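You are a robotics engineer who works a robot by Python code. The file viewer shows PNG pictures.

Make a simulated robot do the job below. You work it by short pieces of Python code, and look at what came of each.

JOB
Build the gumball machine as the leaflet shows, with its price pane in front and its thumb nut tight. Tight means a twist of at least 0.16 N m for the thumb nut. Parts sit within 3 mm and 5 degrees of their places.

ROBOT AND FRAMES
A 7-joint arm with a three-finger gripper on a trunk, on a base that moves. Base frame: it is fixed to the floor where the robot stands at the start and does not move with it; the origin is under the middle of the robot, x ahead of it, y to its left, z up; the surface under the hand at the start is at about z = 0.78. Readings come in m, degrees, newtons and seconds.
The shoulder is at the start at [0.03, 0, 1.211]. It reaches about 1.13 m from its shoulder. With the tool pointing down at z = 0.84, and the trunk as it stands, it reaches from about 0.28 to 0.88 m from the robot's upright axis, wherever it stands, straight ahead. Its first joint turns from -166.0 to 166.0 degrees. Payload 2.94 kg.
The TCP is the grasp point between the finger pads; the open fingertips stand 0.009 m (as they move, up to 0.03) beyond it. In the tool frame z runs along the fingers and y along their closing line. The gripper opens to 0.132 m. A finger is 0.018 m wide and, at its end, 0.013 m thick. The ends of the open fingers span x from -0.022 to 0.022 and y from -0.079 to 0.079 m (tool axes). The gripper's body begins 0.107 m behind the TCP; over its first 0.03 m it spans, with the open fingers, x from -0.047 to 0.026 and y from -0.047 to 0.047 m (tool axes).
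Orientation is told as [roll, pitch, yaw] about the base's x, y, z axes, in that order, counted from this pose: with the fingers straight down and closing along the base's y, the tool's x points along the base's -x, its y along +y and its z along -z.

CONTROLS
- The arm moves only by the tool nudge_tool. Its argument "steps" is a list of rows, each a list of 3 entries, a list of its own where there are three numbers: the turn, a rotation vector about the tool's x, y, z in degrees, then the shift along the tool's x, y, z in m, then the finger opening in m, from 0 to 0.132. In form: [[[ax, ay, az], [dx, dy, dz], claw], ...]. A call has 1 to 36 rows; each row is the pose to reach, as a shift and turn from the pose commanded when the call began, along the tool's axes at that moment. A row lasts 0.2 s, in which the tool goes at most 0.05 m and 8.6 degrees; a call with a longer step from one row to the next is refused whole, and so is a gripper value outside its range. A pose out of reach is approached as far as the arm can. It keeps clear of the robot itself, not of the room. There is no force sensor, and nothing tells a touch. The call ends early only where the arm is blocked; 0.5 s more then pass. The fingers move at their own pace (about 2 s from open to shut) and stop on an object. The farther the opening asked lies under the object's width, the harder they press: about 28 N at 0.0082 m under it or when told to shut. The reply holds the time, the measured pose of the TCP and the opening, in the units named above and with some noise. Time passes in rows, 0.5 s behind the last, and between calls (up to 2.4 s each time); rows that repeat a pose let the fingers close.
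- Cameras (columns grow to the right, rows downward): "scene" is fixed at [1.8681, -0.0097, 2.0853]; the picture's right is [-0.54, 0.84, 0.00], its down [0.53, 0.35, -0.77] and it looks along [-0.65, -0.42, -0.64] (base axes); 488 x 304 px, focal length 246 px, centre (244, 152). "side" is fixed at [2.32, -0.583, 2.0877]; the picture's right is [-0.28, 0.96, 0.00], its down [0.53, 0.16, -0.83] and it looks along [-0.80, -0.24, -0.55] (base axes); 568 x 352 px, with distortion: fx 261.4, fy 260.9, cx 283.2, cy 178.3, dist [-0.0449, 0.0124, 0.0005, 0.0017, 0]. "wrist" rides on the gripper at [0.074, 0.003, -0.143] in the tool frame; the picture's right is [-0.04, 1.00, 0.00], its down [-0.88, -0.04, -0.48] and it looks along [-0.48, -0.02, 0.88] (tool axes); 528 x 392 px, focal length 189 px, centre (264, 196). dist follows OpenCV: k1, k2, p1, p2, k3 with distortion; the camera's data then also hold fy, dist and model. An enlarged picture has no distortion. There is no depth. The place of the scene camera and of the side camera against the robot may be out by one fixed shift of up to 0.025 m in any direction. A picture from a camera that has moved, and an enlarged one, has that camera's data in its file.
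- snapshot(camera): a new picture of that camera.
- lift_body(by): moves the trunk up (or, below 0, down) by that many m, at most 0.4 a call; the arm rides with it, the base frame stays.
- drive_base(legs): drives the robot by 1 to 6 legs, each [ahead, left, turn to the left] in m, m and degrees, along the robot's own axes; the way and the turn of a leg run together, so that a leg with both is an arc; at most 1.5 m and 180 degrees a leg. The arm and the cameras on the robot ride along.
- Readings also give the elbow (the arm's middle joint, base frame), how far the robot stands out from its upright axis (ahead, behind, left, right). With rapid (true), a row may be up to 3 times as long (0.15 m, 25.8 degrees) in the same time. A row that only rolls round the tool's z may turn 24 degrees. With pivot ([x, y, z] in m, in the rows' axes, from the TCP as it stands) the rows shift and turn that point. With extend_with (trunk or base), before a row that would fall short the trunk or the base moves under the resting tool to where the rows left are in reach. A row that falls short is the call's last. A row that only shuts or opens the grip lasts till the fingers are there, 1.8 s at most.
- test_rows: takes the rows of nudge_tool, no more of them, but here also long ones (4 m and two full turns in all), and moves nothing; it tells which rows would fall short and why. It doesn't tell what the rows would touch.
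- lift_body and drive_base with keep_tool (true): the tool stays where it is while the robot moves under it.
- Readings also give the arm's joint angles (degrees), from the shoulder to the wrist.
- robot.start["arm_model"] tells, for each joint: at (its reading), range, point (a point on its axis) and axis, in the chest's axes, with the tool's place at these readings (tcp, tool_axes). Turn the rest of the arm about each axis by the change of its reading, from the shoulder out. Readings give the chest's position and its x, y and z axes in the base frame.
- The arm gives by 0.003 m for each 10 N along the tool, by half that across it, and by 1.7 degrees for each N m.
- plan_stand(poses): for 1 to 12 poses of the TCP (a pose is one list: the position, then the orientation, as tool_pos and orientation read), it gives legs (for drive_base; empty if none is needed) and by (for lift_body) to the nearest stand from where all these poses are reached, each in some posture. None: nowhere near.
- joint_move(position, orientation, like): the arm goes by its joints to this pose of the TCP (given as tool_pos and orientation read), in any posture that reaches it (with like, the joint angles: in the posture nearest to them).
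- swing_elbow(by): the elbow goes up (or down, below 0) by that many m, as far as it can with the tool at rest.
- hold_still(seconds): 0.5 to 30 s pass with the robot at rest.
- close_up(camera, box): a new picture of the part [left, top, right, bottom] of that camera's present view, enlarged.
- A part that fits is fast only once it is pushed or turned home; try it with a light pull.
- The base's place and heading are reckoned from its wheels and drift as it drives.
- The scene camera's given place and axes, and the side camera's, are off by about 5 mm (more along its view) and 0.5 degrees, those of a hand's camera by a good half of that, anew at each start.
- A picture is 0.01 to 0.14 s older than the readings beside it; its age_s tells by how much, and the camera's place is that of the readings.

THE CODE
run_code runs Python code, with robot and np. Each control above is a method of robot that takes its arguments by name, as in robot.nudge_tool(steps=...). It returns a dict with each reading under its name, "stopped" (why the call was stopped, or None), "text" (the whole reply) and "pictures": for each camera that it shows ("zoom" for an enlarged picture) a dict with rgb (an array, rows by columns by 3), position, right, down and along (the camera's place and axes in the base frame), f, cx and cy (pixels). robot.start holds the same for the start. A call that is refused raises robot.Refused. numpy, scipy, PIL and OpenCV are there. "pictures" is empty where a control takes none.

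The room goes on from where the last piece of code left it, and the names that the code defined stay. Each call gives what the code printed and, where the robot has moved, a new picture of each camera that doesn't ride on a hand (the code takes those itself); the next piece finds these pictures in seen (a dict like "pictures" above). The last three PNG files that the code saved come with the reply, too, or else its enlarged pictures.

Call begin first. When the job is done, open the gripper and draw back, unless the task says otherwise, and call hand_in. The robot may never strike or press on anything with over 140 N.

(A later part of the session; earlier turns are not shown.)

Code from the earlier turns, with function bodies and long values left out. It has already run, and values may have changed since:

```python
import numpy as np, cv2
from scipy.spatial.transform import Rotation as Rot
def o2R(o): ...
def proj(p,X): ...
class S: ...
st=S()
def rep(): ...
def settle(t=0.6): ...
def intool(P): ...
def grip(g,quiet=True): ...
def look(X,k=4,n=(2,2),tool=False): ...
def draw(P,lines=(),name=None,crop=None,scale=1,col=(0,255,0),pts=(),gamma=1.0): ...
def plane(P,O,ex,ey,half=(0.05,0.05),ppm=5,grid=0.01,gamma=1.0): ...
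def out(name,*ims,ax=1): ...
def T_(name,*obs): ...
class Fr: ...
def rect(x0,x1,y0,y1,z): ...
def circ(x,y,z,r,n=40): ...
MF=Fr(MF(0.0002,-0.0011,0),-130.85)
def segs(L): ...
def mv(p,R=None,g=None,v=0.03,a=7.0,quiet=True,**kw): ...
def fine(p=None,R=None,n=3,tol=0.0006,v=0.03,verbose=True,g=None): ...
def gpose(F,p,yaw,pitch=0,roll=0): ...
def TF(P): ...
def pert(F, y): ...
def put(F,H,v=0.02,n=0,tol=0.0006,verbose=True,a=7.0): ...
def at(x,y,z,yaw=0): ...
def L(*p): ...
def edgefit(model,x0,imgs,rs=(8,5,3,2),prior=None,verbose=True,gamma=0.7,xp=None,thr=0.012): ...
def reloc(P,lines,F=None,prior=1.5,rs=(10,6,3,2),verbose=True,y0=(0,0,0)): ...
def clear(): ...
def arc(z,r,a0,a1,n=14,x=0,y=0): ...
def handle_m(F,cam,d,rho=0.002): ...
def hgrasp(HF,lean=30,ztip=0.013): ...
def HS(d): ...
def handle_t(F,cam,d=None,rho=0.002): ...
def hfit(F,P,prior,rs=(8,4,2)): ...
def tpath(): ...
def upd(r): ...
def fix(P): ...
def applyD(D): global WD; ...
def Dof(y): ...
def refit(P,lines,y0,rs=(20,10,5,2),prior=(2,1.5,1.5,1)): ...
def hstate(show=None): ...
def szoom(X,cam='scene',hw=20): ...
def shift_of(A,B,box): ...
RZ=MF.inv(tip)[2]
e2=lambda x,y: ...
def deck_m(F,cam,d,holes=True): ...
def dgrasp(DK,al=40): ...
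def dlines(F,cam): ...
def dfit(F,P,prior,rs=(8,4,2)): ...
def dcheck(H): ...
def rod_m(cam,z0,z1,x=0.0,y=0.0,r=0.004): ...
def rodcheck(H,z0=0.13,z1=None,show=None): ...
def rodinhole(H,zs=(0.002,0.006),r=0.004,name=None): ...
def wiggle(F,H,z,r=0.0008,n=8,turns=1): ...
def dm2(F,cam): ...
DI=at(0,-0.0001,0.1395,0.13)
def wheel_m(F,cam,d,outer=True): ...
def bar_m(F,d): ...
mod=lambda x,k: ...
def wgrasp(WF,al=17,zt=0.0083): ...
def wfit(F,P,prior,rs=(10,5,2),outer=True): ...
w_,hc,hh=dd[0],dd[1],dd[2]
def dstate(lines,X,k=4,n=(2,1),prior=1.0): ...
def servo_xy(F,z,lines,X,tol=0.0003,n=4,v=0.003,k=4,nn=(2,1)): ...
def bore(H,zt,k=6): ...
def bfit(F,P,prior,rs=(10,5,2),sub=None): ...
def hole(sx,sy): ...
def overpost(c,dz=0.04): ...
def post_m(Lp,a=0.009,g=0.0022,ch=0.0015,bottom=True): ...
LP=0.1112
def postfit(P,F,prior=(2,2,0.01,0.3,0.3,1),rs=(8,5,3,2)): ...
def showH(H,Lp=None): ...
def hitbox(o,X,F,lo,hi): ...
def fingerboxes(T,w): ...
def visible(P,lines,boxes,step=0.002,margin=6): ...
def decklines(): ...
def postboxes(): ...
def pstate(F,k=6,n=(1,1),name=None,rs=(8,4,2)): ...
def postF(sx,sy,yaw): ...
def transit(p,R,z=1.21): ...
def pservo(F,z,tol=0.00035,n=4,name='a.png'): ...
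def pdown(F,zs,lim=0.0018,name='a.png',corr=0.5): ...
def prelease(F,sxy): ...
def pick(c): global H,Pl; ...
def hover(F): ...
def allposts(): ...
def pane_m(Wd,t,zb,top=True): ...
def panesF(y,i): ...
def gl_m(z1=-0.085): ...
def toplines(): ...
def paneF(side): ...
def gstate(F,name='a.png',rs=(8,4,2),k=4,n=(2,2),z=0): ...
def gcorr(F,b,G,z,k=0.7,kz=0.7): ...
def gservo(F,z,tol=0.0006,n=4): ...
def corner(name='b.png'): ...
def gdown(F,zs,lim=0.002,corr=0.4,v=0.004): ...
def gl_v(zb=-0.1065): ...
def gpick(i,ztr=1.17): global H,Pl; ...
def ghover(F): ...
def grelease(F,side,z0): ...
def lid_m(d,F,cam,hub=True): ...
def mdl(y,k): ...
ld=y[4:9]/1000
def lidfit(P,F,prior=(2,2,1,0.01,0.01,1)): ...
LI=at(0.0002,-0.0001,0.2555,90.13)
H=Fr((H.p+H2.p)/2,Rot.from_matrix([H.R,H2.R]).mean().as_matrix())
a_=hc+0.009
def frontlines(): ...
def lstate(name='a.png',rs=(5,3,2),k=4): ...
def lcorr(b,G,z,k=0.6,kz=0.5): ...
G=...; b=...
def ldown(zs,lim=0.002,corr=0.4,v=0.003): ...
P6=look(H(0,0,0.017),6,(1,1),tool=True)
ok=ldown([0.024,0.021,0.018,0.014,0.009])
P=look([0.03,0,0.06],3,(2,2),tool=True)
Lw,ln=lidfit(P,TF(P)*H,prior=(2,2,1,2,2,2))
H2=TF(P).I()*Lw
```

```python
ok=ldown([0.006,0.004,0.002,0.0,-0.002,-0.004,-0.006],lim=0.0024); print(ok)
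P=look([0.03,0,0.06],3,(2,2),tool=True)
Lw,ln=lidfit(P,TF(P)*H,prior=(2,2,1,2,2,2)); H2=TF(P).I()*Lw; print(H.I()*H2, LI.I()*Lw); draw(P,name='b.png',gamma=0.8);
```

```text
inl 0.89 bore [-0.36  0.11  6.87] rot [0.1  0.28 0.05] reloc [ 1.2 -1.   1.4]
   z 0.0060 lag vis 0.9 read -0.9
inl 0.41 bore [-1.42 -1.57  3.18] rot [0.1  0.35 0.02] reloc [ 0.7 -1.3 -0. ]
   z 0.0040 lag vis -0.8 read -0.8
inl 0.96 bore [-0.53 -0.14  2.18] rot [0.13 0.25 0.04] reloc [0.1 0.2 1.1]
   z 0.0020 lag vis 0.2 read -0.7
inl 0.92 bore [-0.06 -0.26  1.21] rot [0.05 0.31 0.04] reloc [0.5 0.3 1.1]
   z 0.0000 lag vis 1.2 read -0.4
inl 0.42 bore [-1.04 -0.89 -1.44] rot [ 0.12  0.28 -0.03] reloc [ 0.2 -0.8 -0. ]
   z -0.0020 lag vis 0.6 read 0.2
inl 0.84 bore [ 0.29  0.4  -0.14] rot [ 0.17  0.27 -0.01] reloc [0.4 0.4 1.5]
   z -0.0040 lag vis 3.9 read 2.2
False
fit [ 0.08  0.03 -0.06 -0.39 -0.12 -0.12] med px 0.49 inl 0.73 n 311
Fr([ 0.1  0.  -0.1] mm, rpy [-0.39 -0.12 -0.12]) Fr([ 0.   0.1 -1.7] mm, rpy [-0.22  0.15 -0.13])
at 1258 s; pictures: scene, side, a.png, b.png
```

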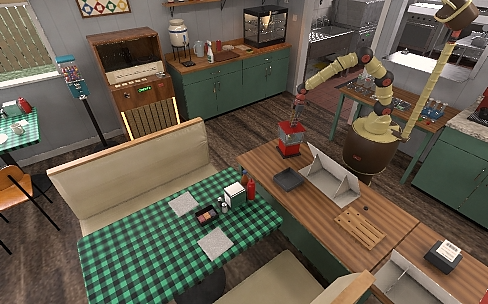

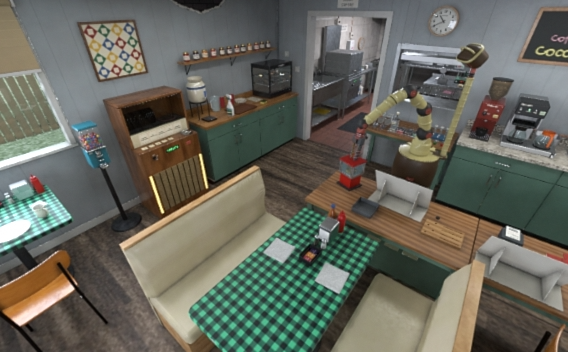

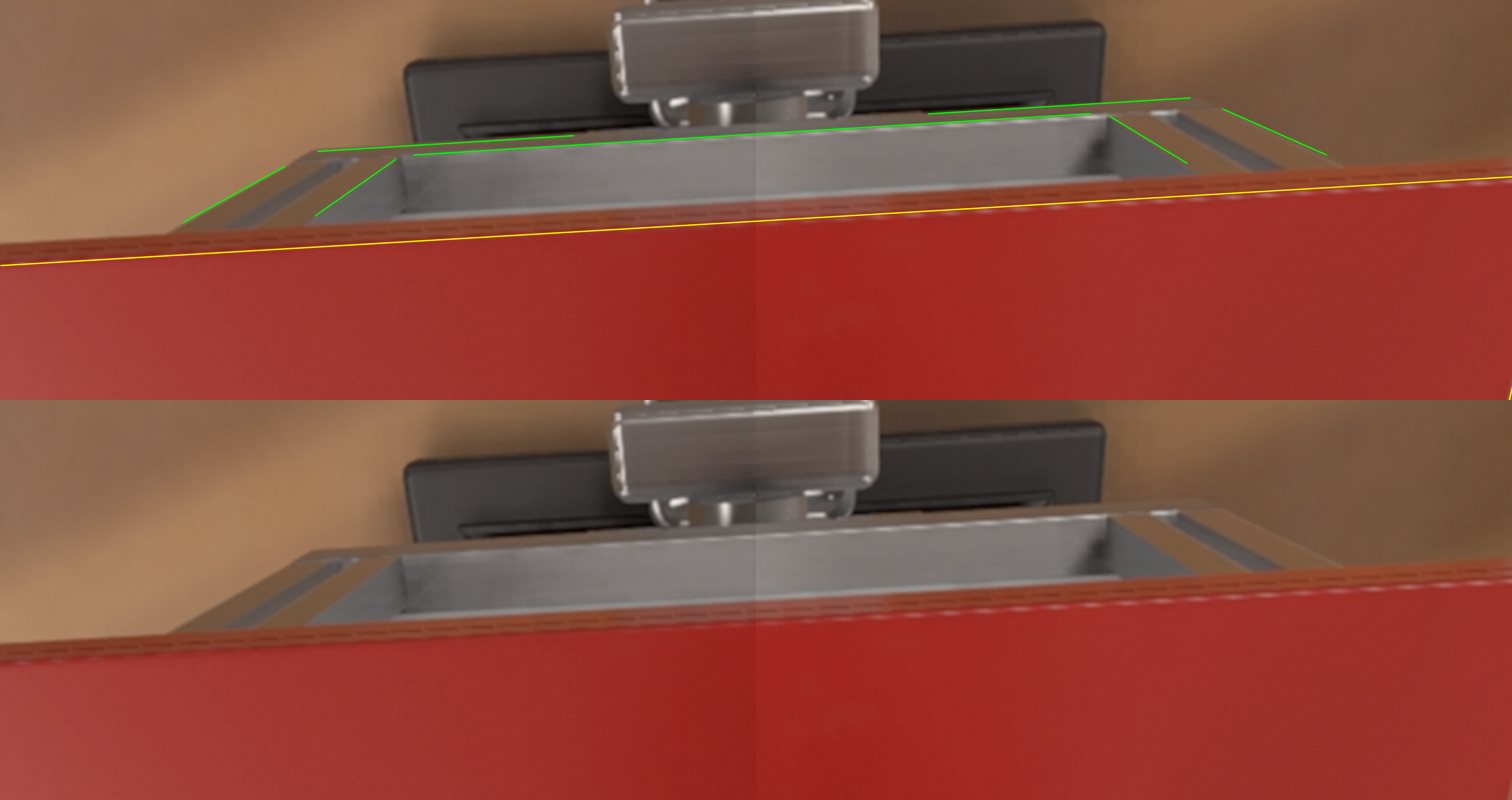

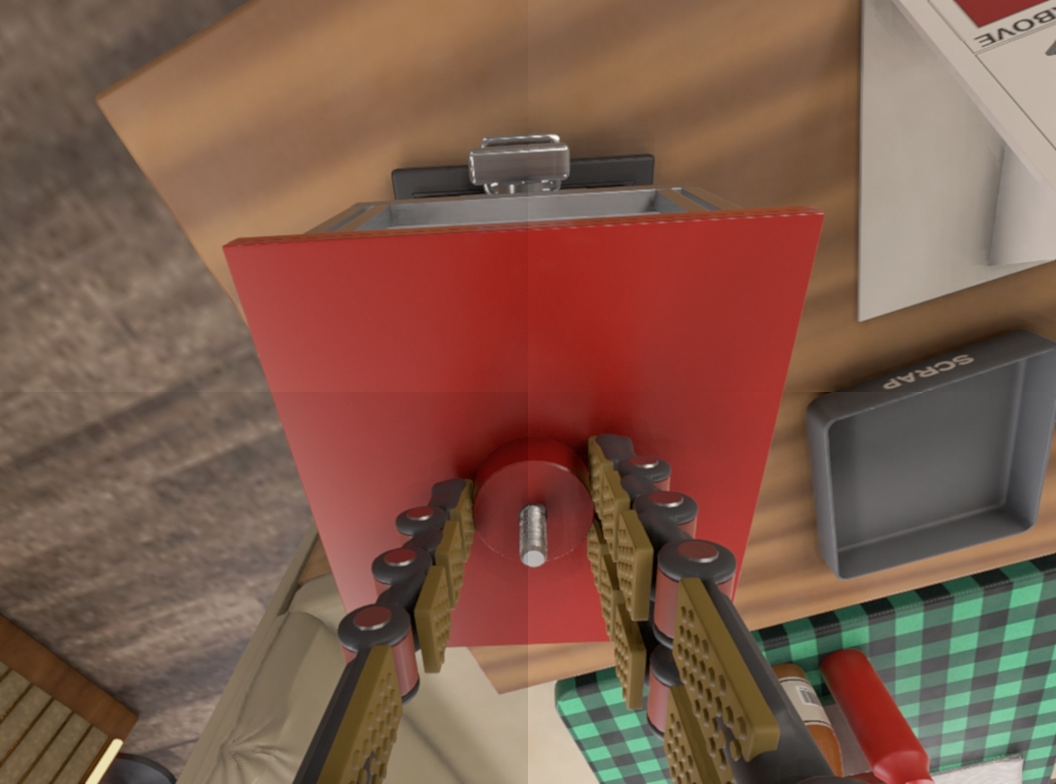

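```python
put(LI*Fr([0,0,-0.0015],0),H,v=0.003); grip(0.046); grip(0.06)
mv(st.tp+[0,0,0.07],v=0.015); st.off=np.zeros(3); st.roff=np.zeros(3)
mv(MF(0.15,-0.02,0.37),[0,0,49.15],g=0.125,v=0.03); mv(MF(0.15,0,0.27),[0,-25,49.15],v=0.03); settle(0.7); rep()
VR=look(MF(0.03,0,0.22),4,(2,2))
ln=[DI(l) for l in [L(w_,-0.055,0,w_,0.055,0),L(w_,-0.07,-0.0135,w_,0.07,-0.0135)]+[L(a_,s*x,0.003,a_,s*x,0.09) for s in (-1,1) for x in (a_,hc-.009)]]
ln=visible(VR,ln,fingerboxes(TF(VR),st.w)); VR=reloc(VR,ln,rs=(6,3,2))
Lw,l2=lidfit(VR,LI,prior=(1,1,3,1,1,1)); print(LI.I()*Lw)
draw(VR,ln+[(Lw(l),(255,255,0)) for l in l2],'a.png',gamma=0.8)
RT=look(MF(0,0,0.28),6,(1,1)); RT['position']=RT['position']+0; draw(RT,name='b.png',scale=2,gamma=0.8,pts=[MF(0,0,RZ)]);
```

```text
t 1268 pos [ 0.2407 -0.6762  1.0481] ori [  0.1 -24.8  48.9] w 0.1249 err mm [ 0.6  0.2 -1.9] deg [-0.1  0.2 -0.2] J [64.4, 46.4, 11.6, 59.5, 19.5, 79.0, -135.4]
fit [-0.44 -1.1   0.95] med px 0.38 inl 0.98 n 199
fit [ 0.64  0.26 -0.28  0.16  0.09 -0.24] med px 0.45 inl 0.84 n 362
Fr([ 0.6  0.3 -0.3] mm, rpy [ 0.16  0.09 -0.24])
at 1268 s; pictures: scene, side, a.png, b.png
```

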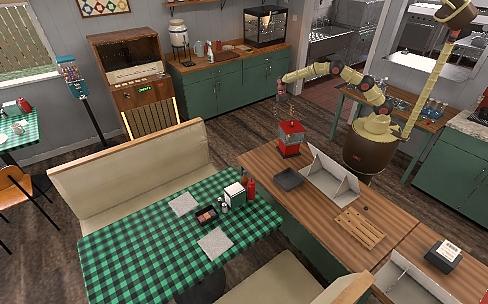

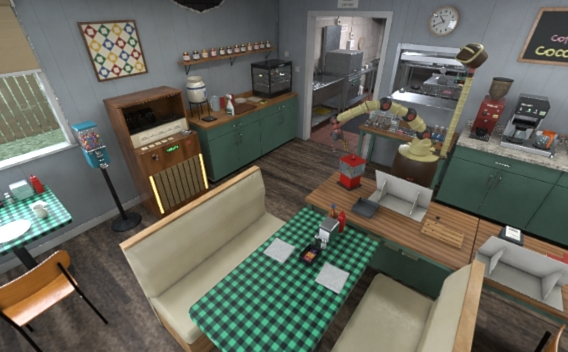

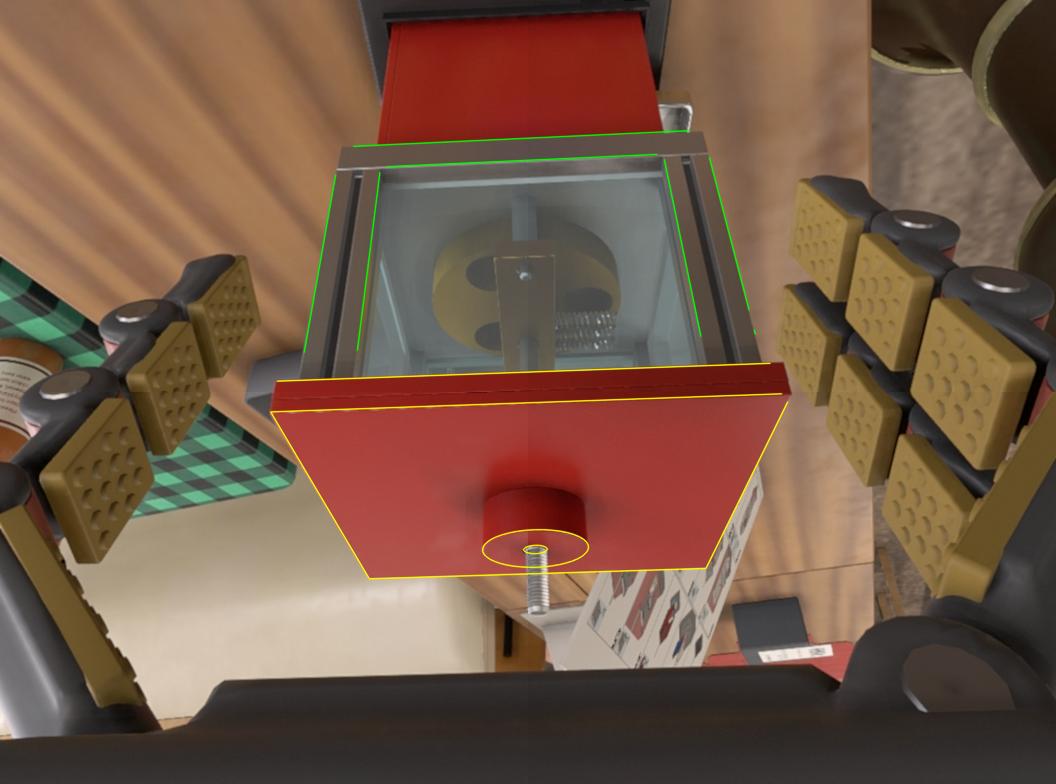

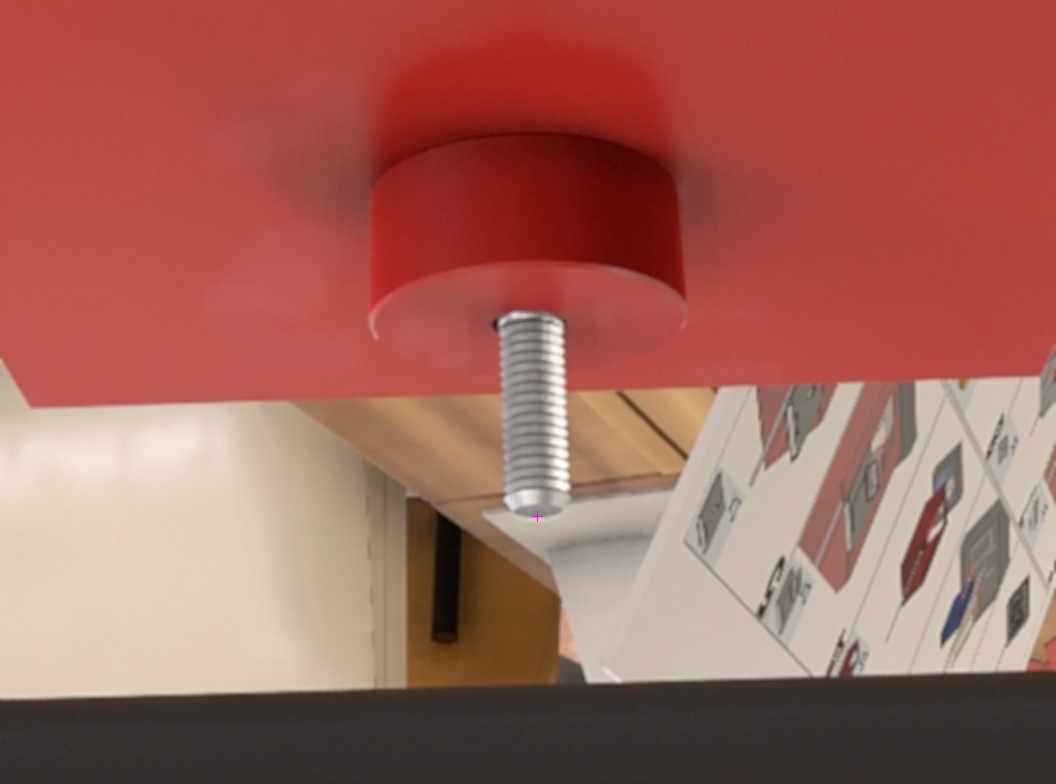

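```python
mv(MF(0.15,0,0.38),[0,0,49.15],v=0.035)
mv([0.40,-0.35,1.17],[0,0,-25],v=0.045); mv([0.60,0.14,1.17],v=0.045)
wc=np.array([0.6073,0.1146,0.789])
mv([0.612,0.125,0.88],[0,0,-115],v=0.03,g=0.07); settle(0.8); rep(); clear()
WA=look(wc,6,(1,1))
mv([0.597,0.16,0.87],[0,-20,-100],v=0.02); settle(0.8); rep(); clear()
WB=look(wc,6,(1,1))
out('a.png',draw(WA,gamma=0.6),draw(WB,gamma=0.6))
```

```text
t 1280 pos [0.6159 0.1241 0.8762] ori [   0.3   -0.3 -115.3] w 0.0700 err mm [ 3.9 -0.9 -3.8] deg [-0.4 -0.1 -0.3] J [-28.0, 31.8, 31.4, 83.8, -0.5, 32.6, 128.4]
arm axis clearance: rod 0.654 leaflet 0.142 elbow [0.364 0.073 1.471] wrist [0.616 0.129 1.146] chest z 1.218
t 1282 pos [0.601  0.1615 0.8663] ori [   0.2  -20.2 -100.4] w 0.0700 err mm [ 4.   1.5 -3.7] deg [-0.2 -0.1 -0.3] J [-39.0, 39.2, 28.8, 76.8, -22.4, 48.4, 141.1]
arm axis clearance: rod 0.654 leaflet 0.240 elbow [0.369 0.146 1.435] wrist [0.616 0.254 1.12 ] chest z 1.218
at 1282 s; pictures: scene, side, a.png
```

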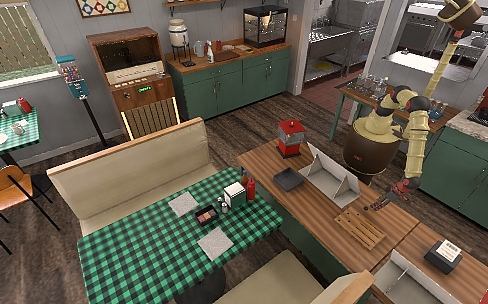

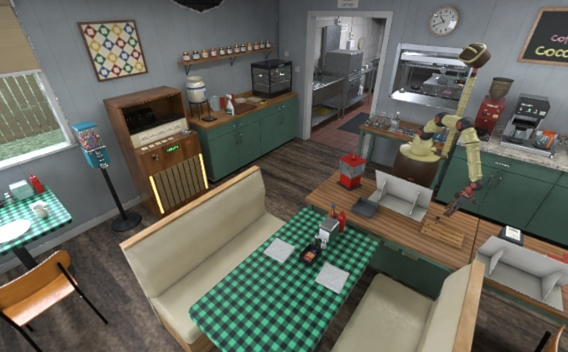

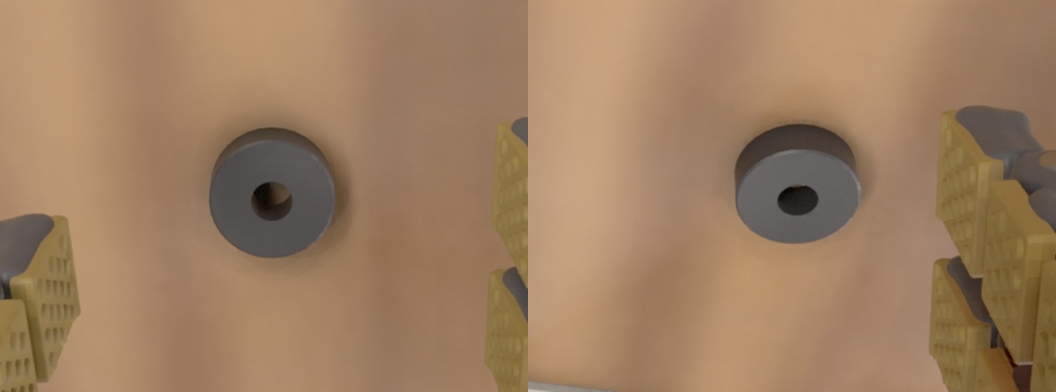

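```python
c0=T_('c',WA,(271,201),WB,(270,199.5))
def washer_m(F,d,cam):
    R_,r_,h_=d; c=F.inv(cam); a=np.degrees(np.arctan2(c[1],c[0]))
    return [F(l) for l in (circ(0,0,0,R_-0.0002),circ(0,0,0,r_,20),arc(-h_,R_,a-65,a+65))]
def mdl(y,k): return washer_m(Fr(c0+y[:3]/1000+(y[6:9]/1000 if k else 0),0),y[3:6]/1000,[WA,WB][k]['position'])
y=edgefit(mdl,[0,0,0,14,4.5,9,0,0,0],[WA,WB],rs=(6,4,2,1.5),prior=[2,2,2,2,1,3,.7,.7,.7]); WF=Fr(c0+y[:3]/1000,0); wd=y[3:6]/1000; print(WF)
out('a.png',draw(WA,mdl(y,0),crop=(180,100,360,280),scale=4,gamma=0.6),draw(WB,mdl(y,1),crop=(180,100,360,280),scale=4,gamma=0.6))
```

```text
c [608.4 112.8 787.5] [2.0, 2.0]
fit [-0.27 -0.29 -0.33 14.32  4.64  8.52  0.6   0.21 -0.26] med px 0.27 inl 0.89 n 140
Fr([608.1 112.5 787.2] mm, rpy [0. 0. 0.])
at 1282 s; pictures: a.png
```

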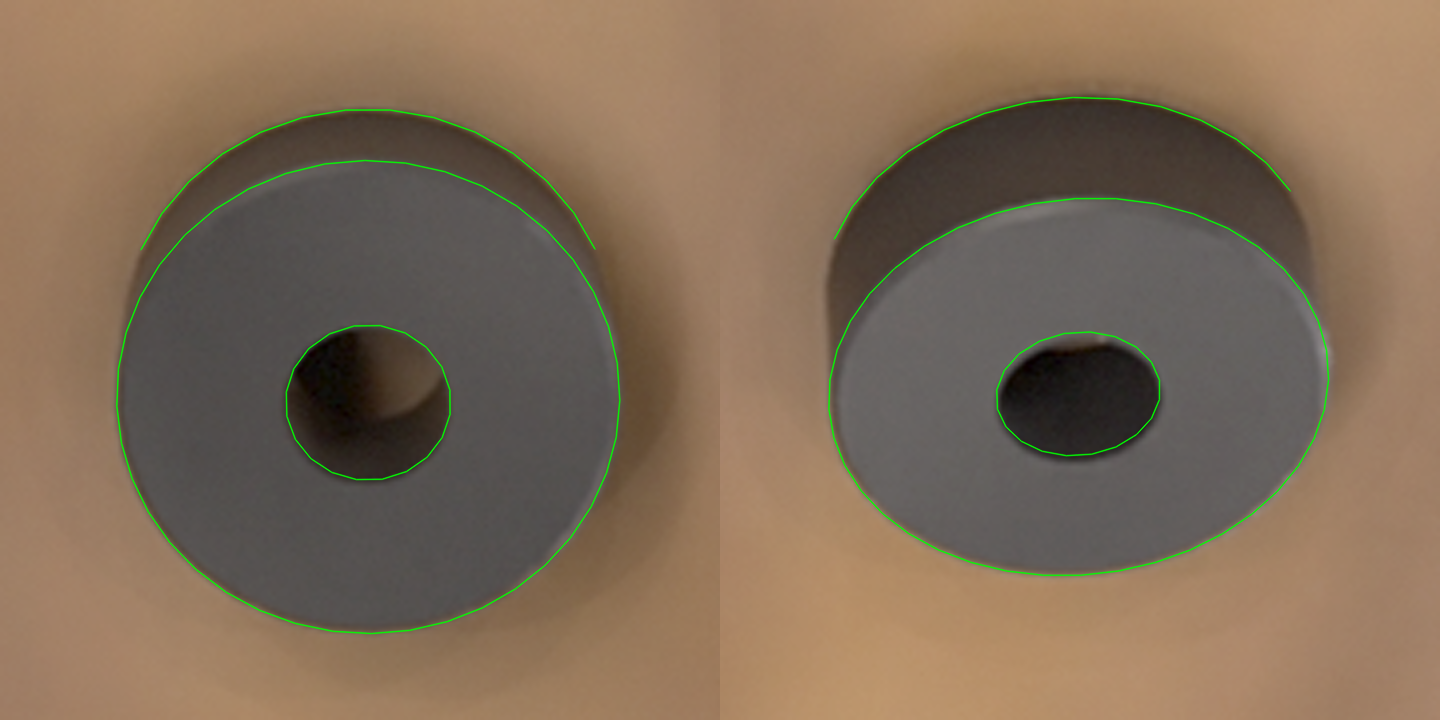

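```python
def wfit(P,F,prior=(2,2,1,0.01,0.01,0.01),bottom=True):
    ls=washer_m(F,wd,P['position']); ls=ls if bottom else ls[:2]
    ln=visible(P,[s for l in ls for s in segs(l)],fingerboxes(TF(P),st.w+0.002),step=0.0005); ln=[F.inv(l) for l in ln]
    y=edgefit(lambda y,k:[pert(F,y)(l) for l in ln],np.zeros(6),[P],rs=(10,6,3,2),prior=prior); return pert(F,y),ln
WF=Fr(WF.p,-115)
p,R=gpose(WF,[0,0,0.05],0); mv(p,R,g=0.048,v=0.02); fine(n=2)
P=look(WF.p,6,(1,1)); W1,ln=wfit(P,WF); print(W1)
p,R=gpose(W1,[0,0,0.0228],0); fine(p,R,n=1,v=0.006); rep()
P=look(W1.p,6,(1,1)); W2,ln=wfit(P,W1); Hh=TF(P).I()*W2; print(W2,Hh.p*1000)
draw(P,[W2(l) for l in ln],'a.png',gamma=0.6,scale=2);
```

```text
e [ 3.9 -0.5 -2.1] [ 0.06 -0.18 -0.32]
  e [ 0.   0.  -0.5] [-0.08 -0.08  0.14]
fit [-0.92 -0.45  0.37  0.   -0.    0.  ] med px 0.29 inl 0.95 n 219
Fr([608.1 113.5 787.6] mm, rpy [   0.   -0. -115.])
  e [1.6 1.5 0.8] [-0.06 -0.06  0.23]
  e [-0.2 -0.5 -0.1] [-0.04 -0.02  0.18]
t 1290 pos [0.607  0.1124 0.8101] ori [   0.1    0.  -114.9] w 0.0479 err mm [ 4.4 -0.2 -1.6] deg [-0.  -0.3  0.1] J [-26.9, 37.0, 34.0, 81.9, 0.0, 26.7, 126.6]
fit [-0.07  0.1   0.88  0.   -0.   -0.  ] med px 0.33 inl 0.88 n 219
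Fr([608.2 113.5 788.5] mm, rpy [   0.   -0. -115.]) [ 0.6539  0.017  21.8132]
at 1290 s; pictures: scene, side, a.png
```

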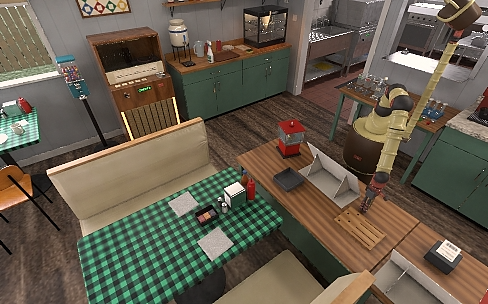

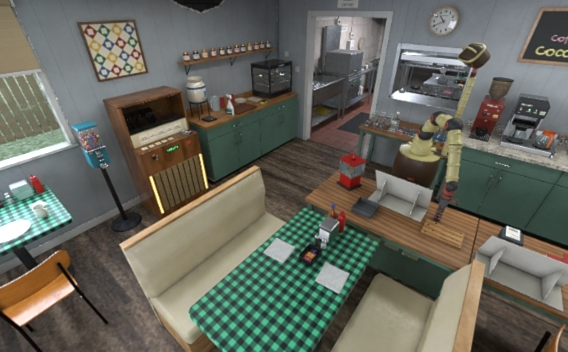

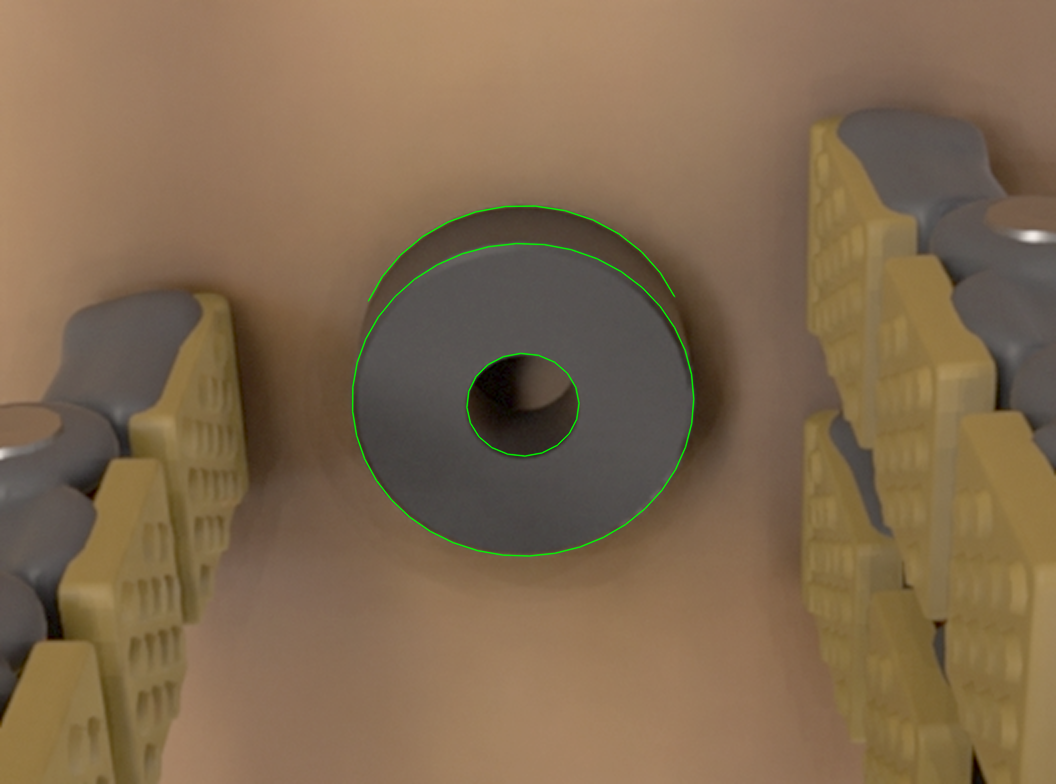

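```python
d=np.array([0.003,0,-0.0015]); st.cp=st.cp+d; st.off=st.off+d
mv(st.tp+[0,0,0.0005]); print(grip(0.033),grip(0.0))
mv(st.tp+[0,0,0.04],v=0.008); settle(0.6); rep()
Pl=look([0,0,0.023],6,(1,1),tool=True)
Ww,ln=wfit(Pl,TF(Pl)*Hh,prior=(2,2,1,2,2,0.01)); H=TF(Pl).I()*Ww; print(Ww,H.p*1000,H.R[:,2])
draw(Pl,[Ww(l) for l in ln],'a.png',gamma=0.6,scale=2);
```

```text
0.0331 0.0273
t 1296 pos [0.6067 0.1116 0.8493] ori [  -0.1   -0.2 -115.3] w 0.0273 err mm [ 1.1 -1.  -1.4] deg [-0.1 -0.1 -0.3] J [-26.9, 33.1, 33.0, 84.0, -0.2, 29.8, 127.2]
fit [ 0.32 -0.04 -0.77  0.41 -0.19  0.  ] med px 0.27 inl 0.84 n 219
Fr([607.6 111.9 827.4] mm, rpy [   0.28   -0.38 -115.46]) [ 0.3338 -0.0269 22.5784] [ 0.0029 -0.0067 -1.    ]
at 1296 s; pictures: scene, side, a.png
```

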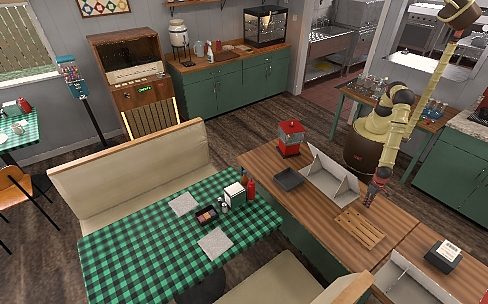

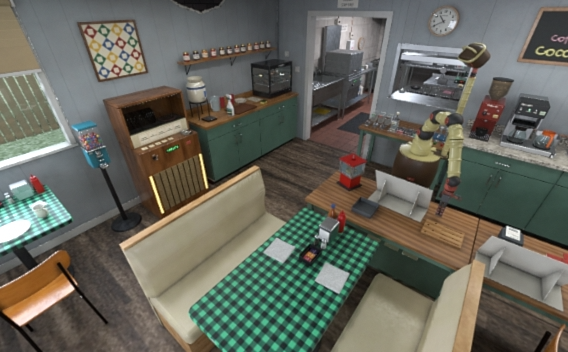

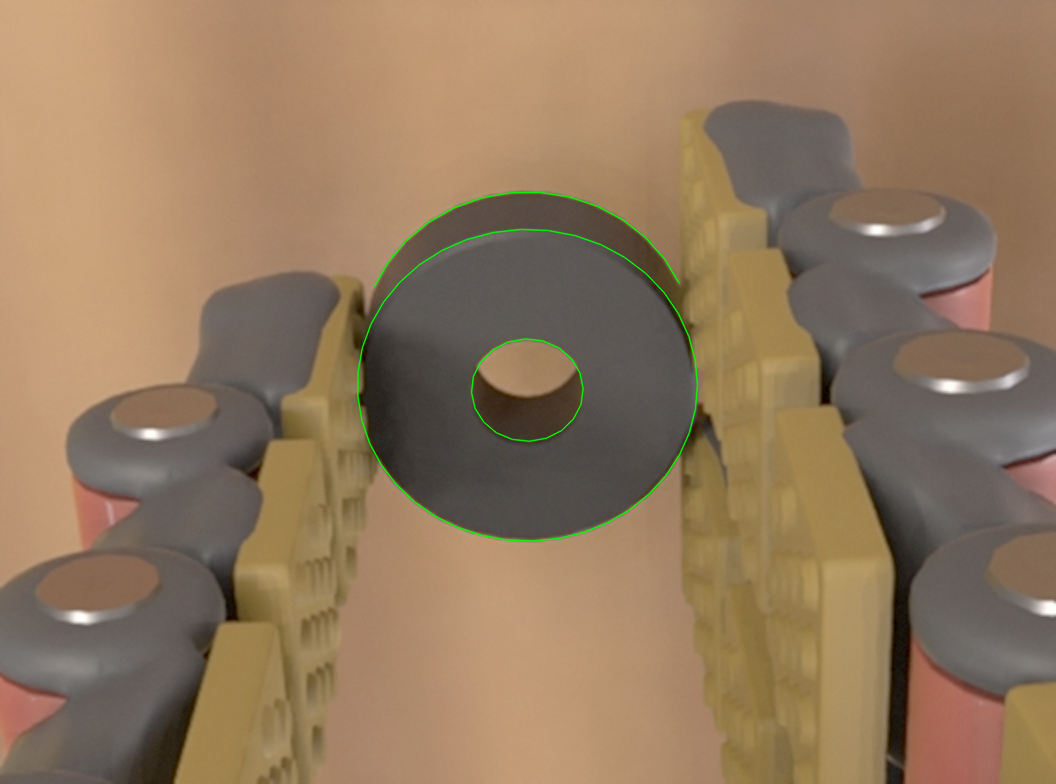

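```python
H=Fr(H.p,Hh.R)
mv([0.60,0.14,0.95],v=0.03)
c=MF(0,0,0.39)
transit(c,o2R([0,0,-130.85]),1.17); mv(c,v=0.02); settle(0.8); rep()
def lidreloc(P,F,extra=()):
    T=TF(P); ls=segs(F(rect(-ld[0],ld[0],-ld[0],ld[0],0)))+segs(F(circ(0,0,ld[2],ld[1])))
    ln=visible(P,ls,fingerboxes(T,st.w)+list(extra),step=0.001); return reloc(P,ln,rs=(8,4,2),verbose=False),ln
def held(P,r=0.016,z0=0.02,z1=0.033): return [(TF(P),[-r,-r,z0],[r,r,z1])]
N1=look(MF(0,0,0.265),4,(2,2)); N1,l1=lidreloc(N1,LI,held(N1)); print(st.q)
mv(c,[0,0,-40.85],v=0.02); settle(0.8)
N2=look(MF(0,0,0.265),4,(2,2)); N2,l2=lidreloc(N2,LI,held(N2)); print(st.q)
def rodlines(P,x,y,zt):
    return rod_m(P['position'],0.276,zt-0.003,x,y,0.004)+[MF(circ(x,y,zt,0.0029,16))]
y=edgefit(lambda y,k:rodlines([N1,N2][k],y[0]/1000,y[1]/1000,y[2]/1000),[0.2,-0.1,295.3],[N1,N2],rs=(4,3,2),prior=[1,1,1])
ims=[]
for P in (N1,N2):
    u,v=proj(P,MF(0,0,0.285)); ims.append(draw(P,rodlines(P,*(y/1000))+[LI(circ(0,0,ld[2],ld[1])),LI(circ(0,0,ld[2],ld[3]))],crop=(u-75,v-85,u+75,v+65),scale=5,gamma=0.8))
out('a.png',*ims); draw(N2,l2,'b.png',gamma=0.8);
```

```text
t 1306 pos [ 0.3339 -0.5635  1.1693] ori [   0.3   -0.1 -130.9] w 0.0273 err mm [-1.9  0.4 -0.5] deg [-0.3 -0.4 -0.1] J [46.1, 18.2, 18.7, 79.2, 0.0, 63.4, 69.5]
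0.9516908212560387
0.9359605911330049
fit [  0.49  -0.39 295.79] med px 0.46 inl 0.69 n 42
at 1310 s; pictures: scene, side, a.png, b.png
```

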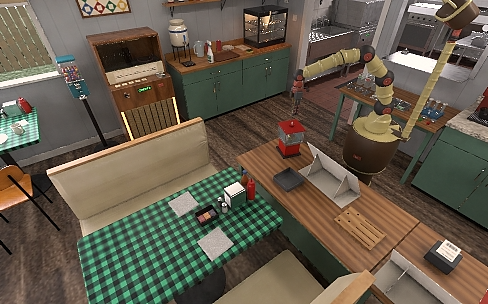

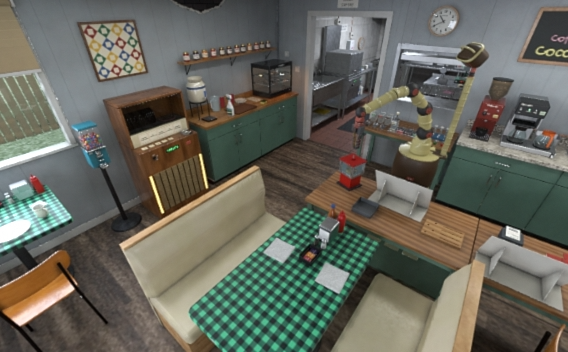

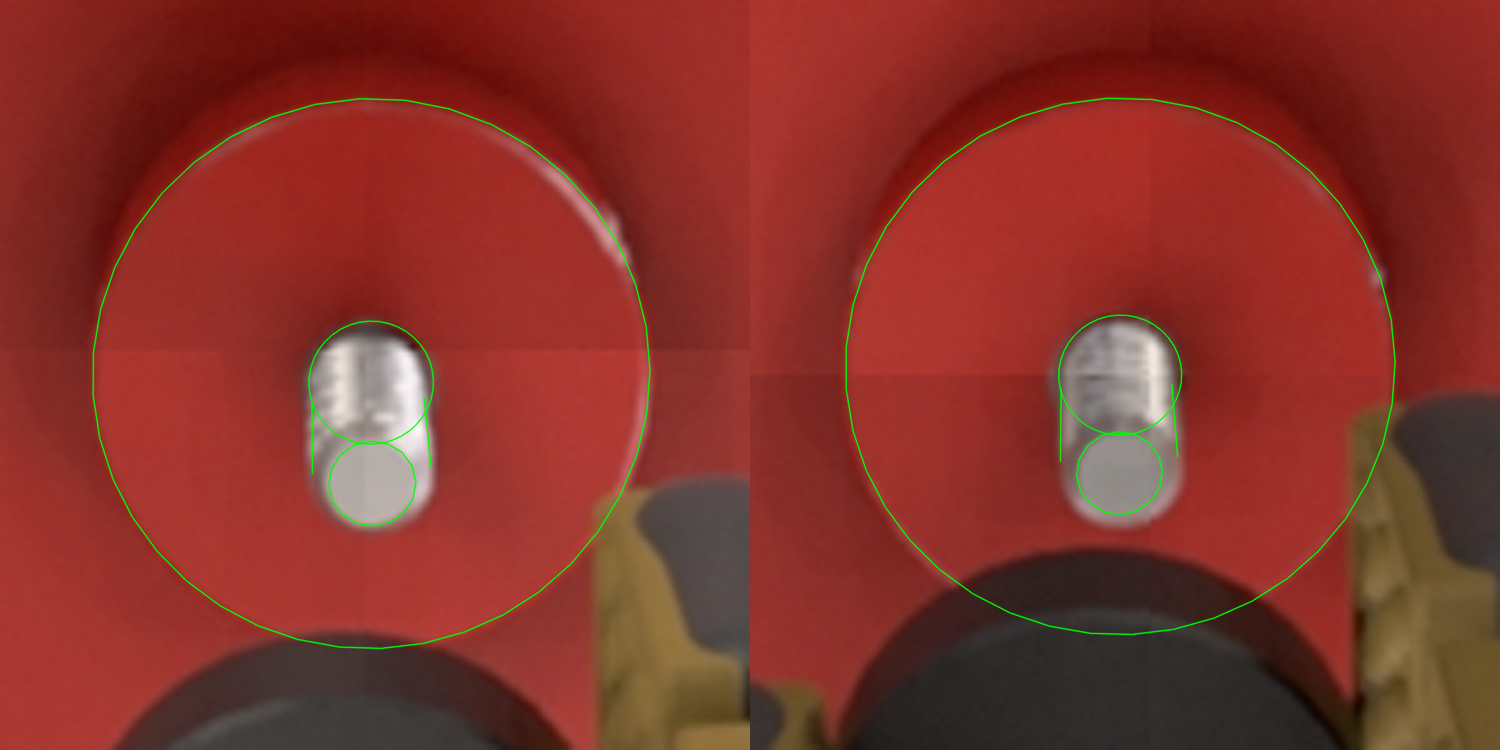

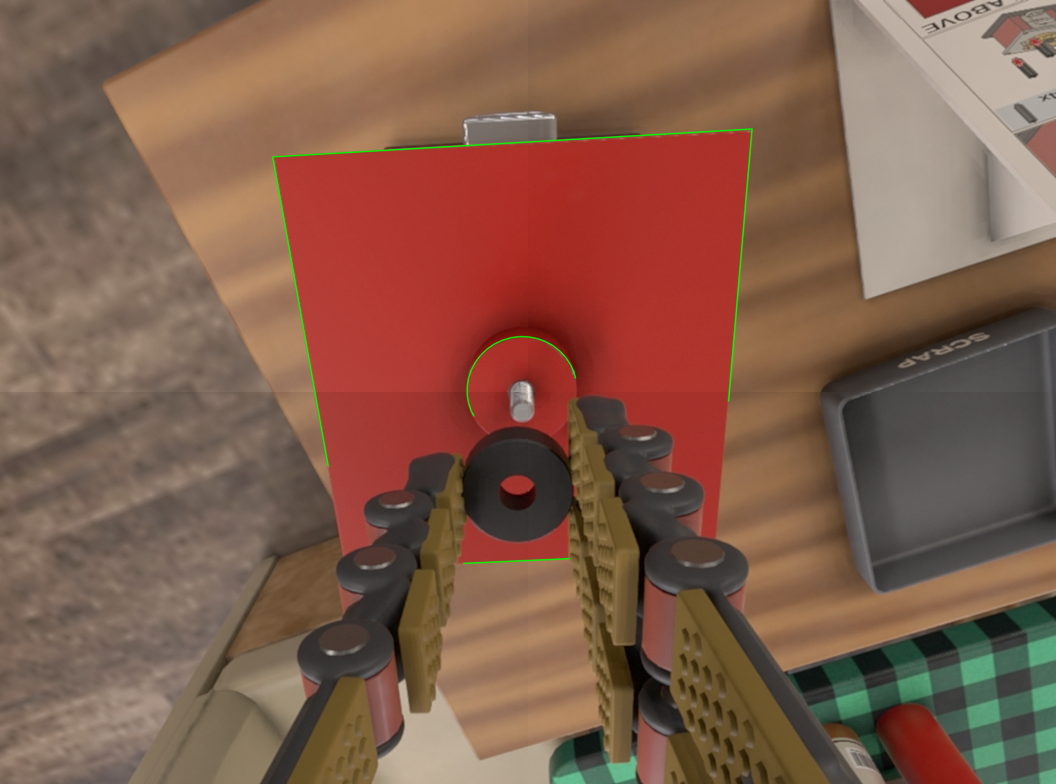

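```python
RX,RY,RTZ=0.0005,-0.0004,0.2958
WT=at(RX,RY,0.2811,90)
def wstate(F,name='a.png',zref=-0.0085,hb=(0.016,0.02,0.033)):
    P=look(MF(0,-0.03,0.265),4,(2,2)); Q,ln=lidreloc(P,LI,held(P,*hb)); G=F.I()*TF(Q)*H; b=G(0,0,zref)-[0,0,zref]
    print('inl %.2f'%st.q,'pos',(b*1000).round(2),'rot',Rot.from_matrix(G.R).as_rotvec(degrees=True).round(2),'reloc',((Q['Tp']-P['Tp'])@F.R*1000).round(1))
    if name: draw(Q,ln,name,gamma=0.8)
    return Q,b,G
def wservo(F,z,n=4,tol=0.0004,**kw):
    for i in range(n):
        put(F*Fr([0,0,z],0),H,v=0.008); Q,b,G=wstate(F,**kw)
        if st.q<0.5: return False
        if np.hypot(b[0],b[1])<tol: return True
        st.off=st.off-0.65*(F.R@(b-[0,0,z]))
    return np.hypot(b[0],b[1])<0.0009
def wdown(F,zs,lim=0.002,corr=0.4,**kw):
    for z in zs:
        put(F*Fr([0,0,z],0),H,v=0.003); Q,b,G=wstate(F,**kw); e=(st.pos-st.tp)@F.R; lag=b[2]-z
        print('   z %.4f lag vis %.1f read %.1f'%(z,lag*1000,e[2]*1000))
        if (lag+e[2])/2>lim: return False
        if st.q>0.5: st.off=st.off-corr*(F.R@(b*[1,1,0]))
    return True
put(WT*Fr([0,0,0.04],0),H,v=0.012,n=1)
ok=wservo(WT,0.0275); print(ok)
if ok: ok=wdown(WT,[0.0245,0.022,0.0195,0.016]); print(ok)
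P6=look(H.p,6,(1,1),tool=True); draw(P6,name='b.png',scale=2,gamma=0.6);
```

```text
e [-5.6 -0.1 -1.5] [ 0.06 -0.08 -0.07]
  e [ 0.6  0.5 -0.5] [-0.01 -0.03  0.02]
inl 0.93 pos [ 1.19  0.6  29.58] rot [-0.03 -0.05 -0.02] reloc [0.1 0.7 2.3]
inl 0.89 pos [-0.45  0.89 28.39] rot [ 0.05 -0.06 -0.08] reloc [0.1 0.3 2.5]
inl 0.92 pos [ 0.72  0.5  28.66] rot [ 0.    0.02 -0.04] reloc [ 0.1 -0.4  2.3]
inl 0.91 pos [ 0.04 -0.51 27.44] rot [ 0.07 -0.09 -0.07] reloc [0.1 0.5 2.2]
True
inl 0.90 pos [-0.29  0.48 23.9 ] rot [ 0.06 -0.06 -0.05] reloc [ 0.5 -0.3  1.1]
   z 0.0245 lag vis -0.6 read -1.1
inl 0.91 pos [-0.01  0.16 21.88] rot [ 0.09 -0.06 -0.06] reloc [-1.1  0.9  2.4]
   z 0.0220 lag vis -0.1 read -3.3
inl 0.93 pos [ 0.09  0.03 19.02] rot [ 0.1  -0.03 -0.06] reloc [0.3 0.1 2.7]
   z 0.0195 lag vis -0.5 read -3.7
inl 0.94 pos [-0.08  0.07 16.13] rot [-0.01 -0.04 -0.02] reloc [1.  1.  0.9]
   z 0.0160 lag vis 0.1 read -0.4
True
at 1318 s; pictures: scene, side, a.png, b.png
```

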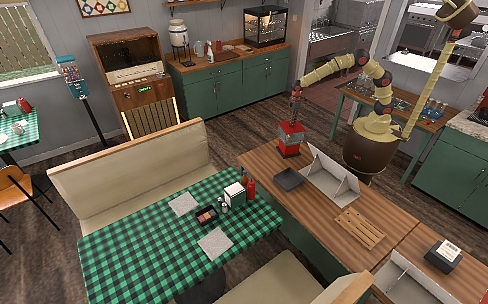

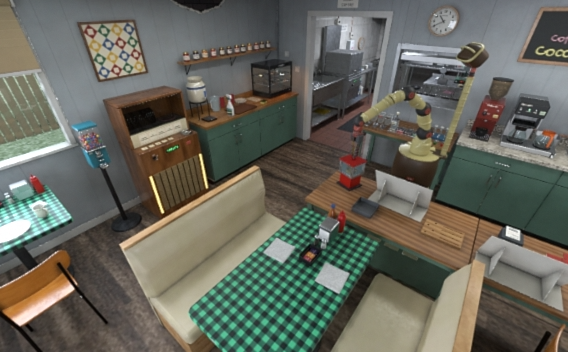

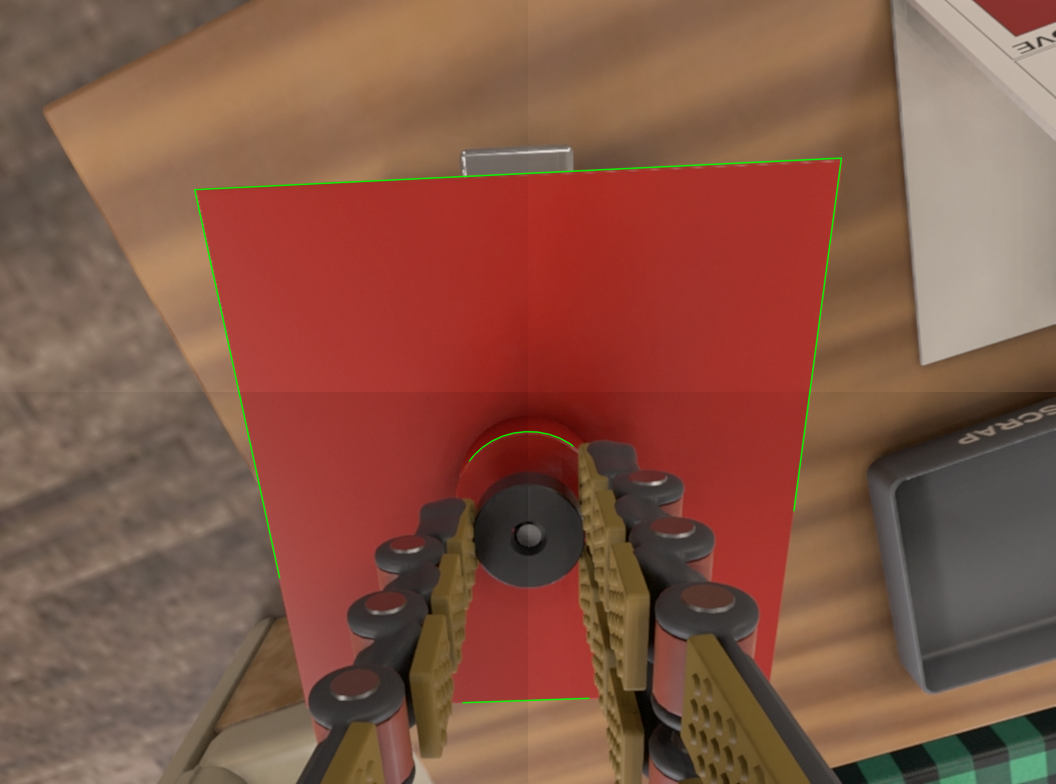

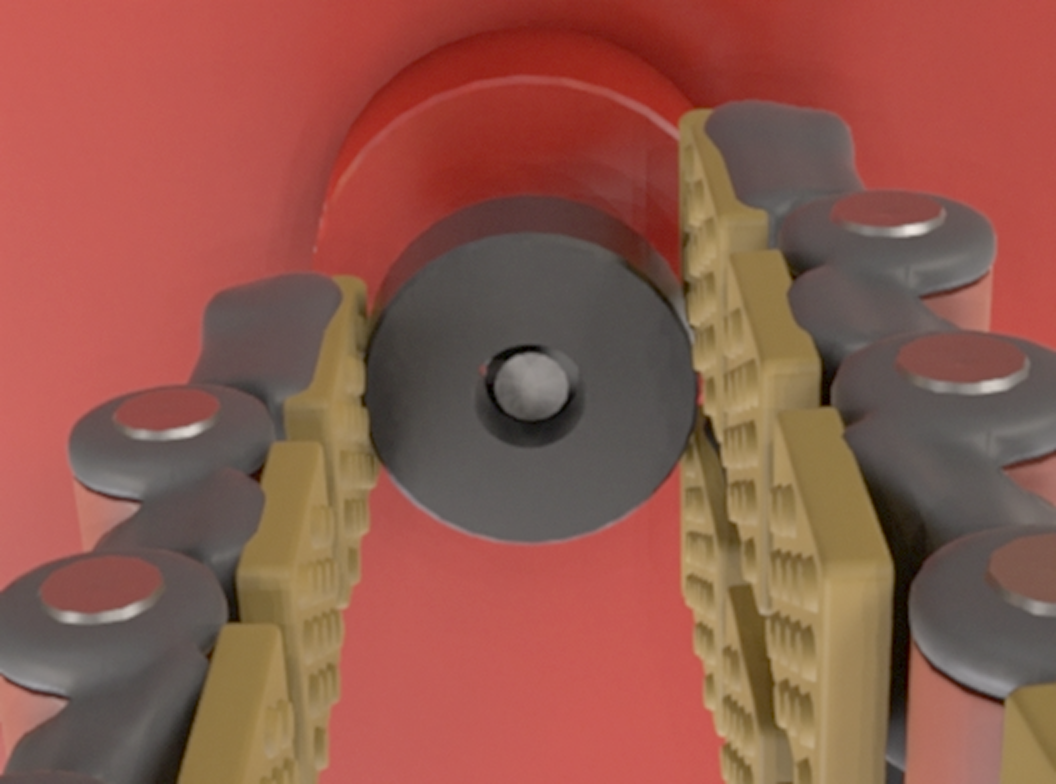

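```python
ok=wdown(WT,[0.012,0.008,0.004,0.002,0.0,-0.002,-0.0035],lim=0.0015); print(ok)
Q,b,G=wstate(WT)
if b[2]<0.0012:
    put(WT*Fr([0,0,-0.0003],0),H,v=0.003); grip(0.034); grip(0.05)
    mv(st.tp+[0,0,0.06],v=0.012); settle(0.6)
    P=look(MF(0,0,0.28),6,(1,1)); draw(P,name='b.png',scale=2,gamma=0.7)
```

```text
inl 0.96 pos [ 0.12 -0.12 12.41] rot [ 0.03 -0.06  0.01] reloc [ 0.9 -0.5  1.6]
   z 0.0120 lag vis 0.4 read -1.3
inl 0.95 pos [-0.19 -0.84  7.8 ] rot [ 0.07 -0.09 -0.02] reloc [0.1 0.7 1.5]
   z 0.0080 lag vis -0.2 read -1.6
inl 0.93 pos [ 0.12 -0.92  3.21] rot [ 0.07  0.04 -0.03] reloc [0.5 0.5 1.5]
   z 0.0040 lag vis -0.8 read -2.0
inl 0.91 pos [-0.12  0.21  2.56] rot [-0.02 -0.06 -0.09] reloc [0.7 1.3 2. ]
   z 0.0020 lag vis 0.6 read -1.9
inl 0.95 pos [-0.43  0.24  0.46] rot [ 0.1  -0.07 -0.06] reloc [0.3 0.3 1.5]
   z 0.0000 lag vis 0.5 read -1.6
inl 0.93 pos [-0.14  0.14 -0.02] rot [ 0.08 -0.07 -0.07] reloc [0.2 0.4 1.5]
   z -0.0020 lag vis 2.0 read -0.1
inl 0.94 pos [-0.12  0.11 -0.03] rot [ 0.03 -0.1  -0.07] reloc [-0.7  0.6  1.2]
   z -0.0035 lag vis 3.5 read 1.9
False
inl 0.94 pos [-0.12  0.1  -0.02] rot [ 0.03 -0.1  -0.07] reloc [-0.7  0.6  1.2]
at 1327 s; pictures: scene, side, a.png, b.png
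```

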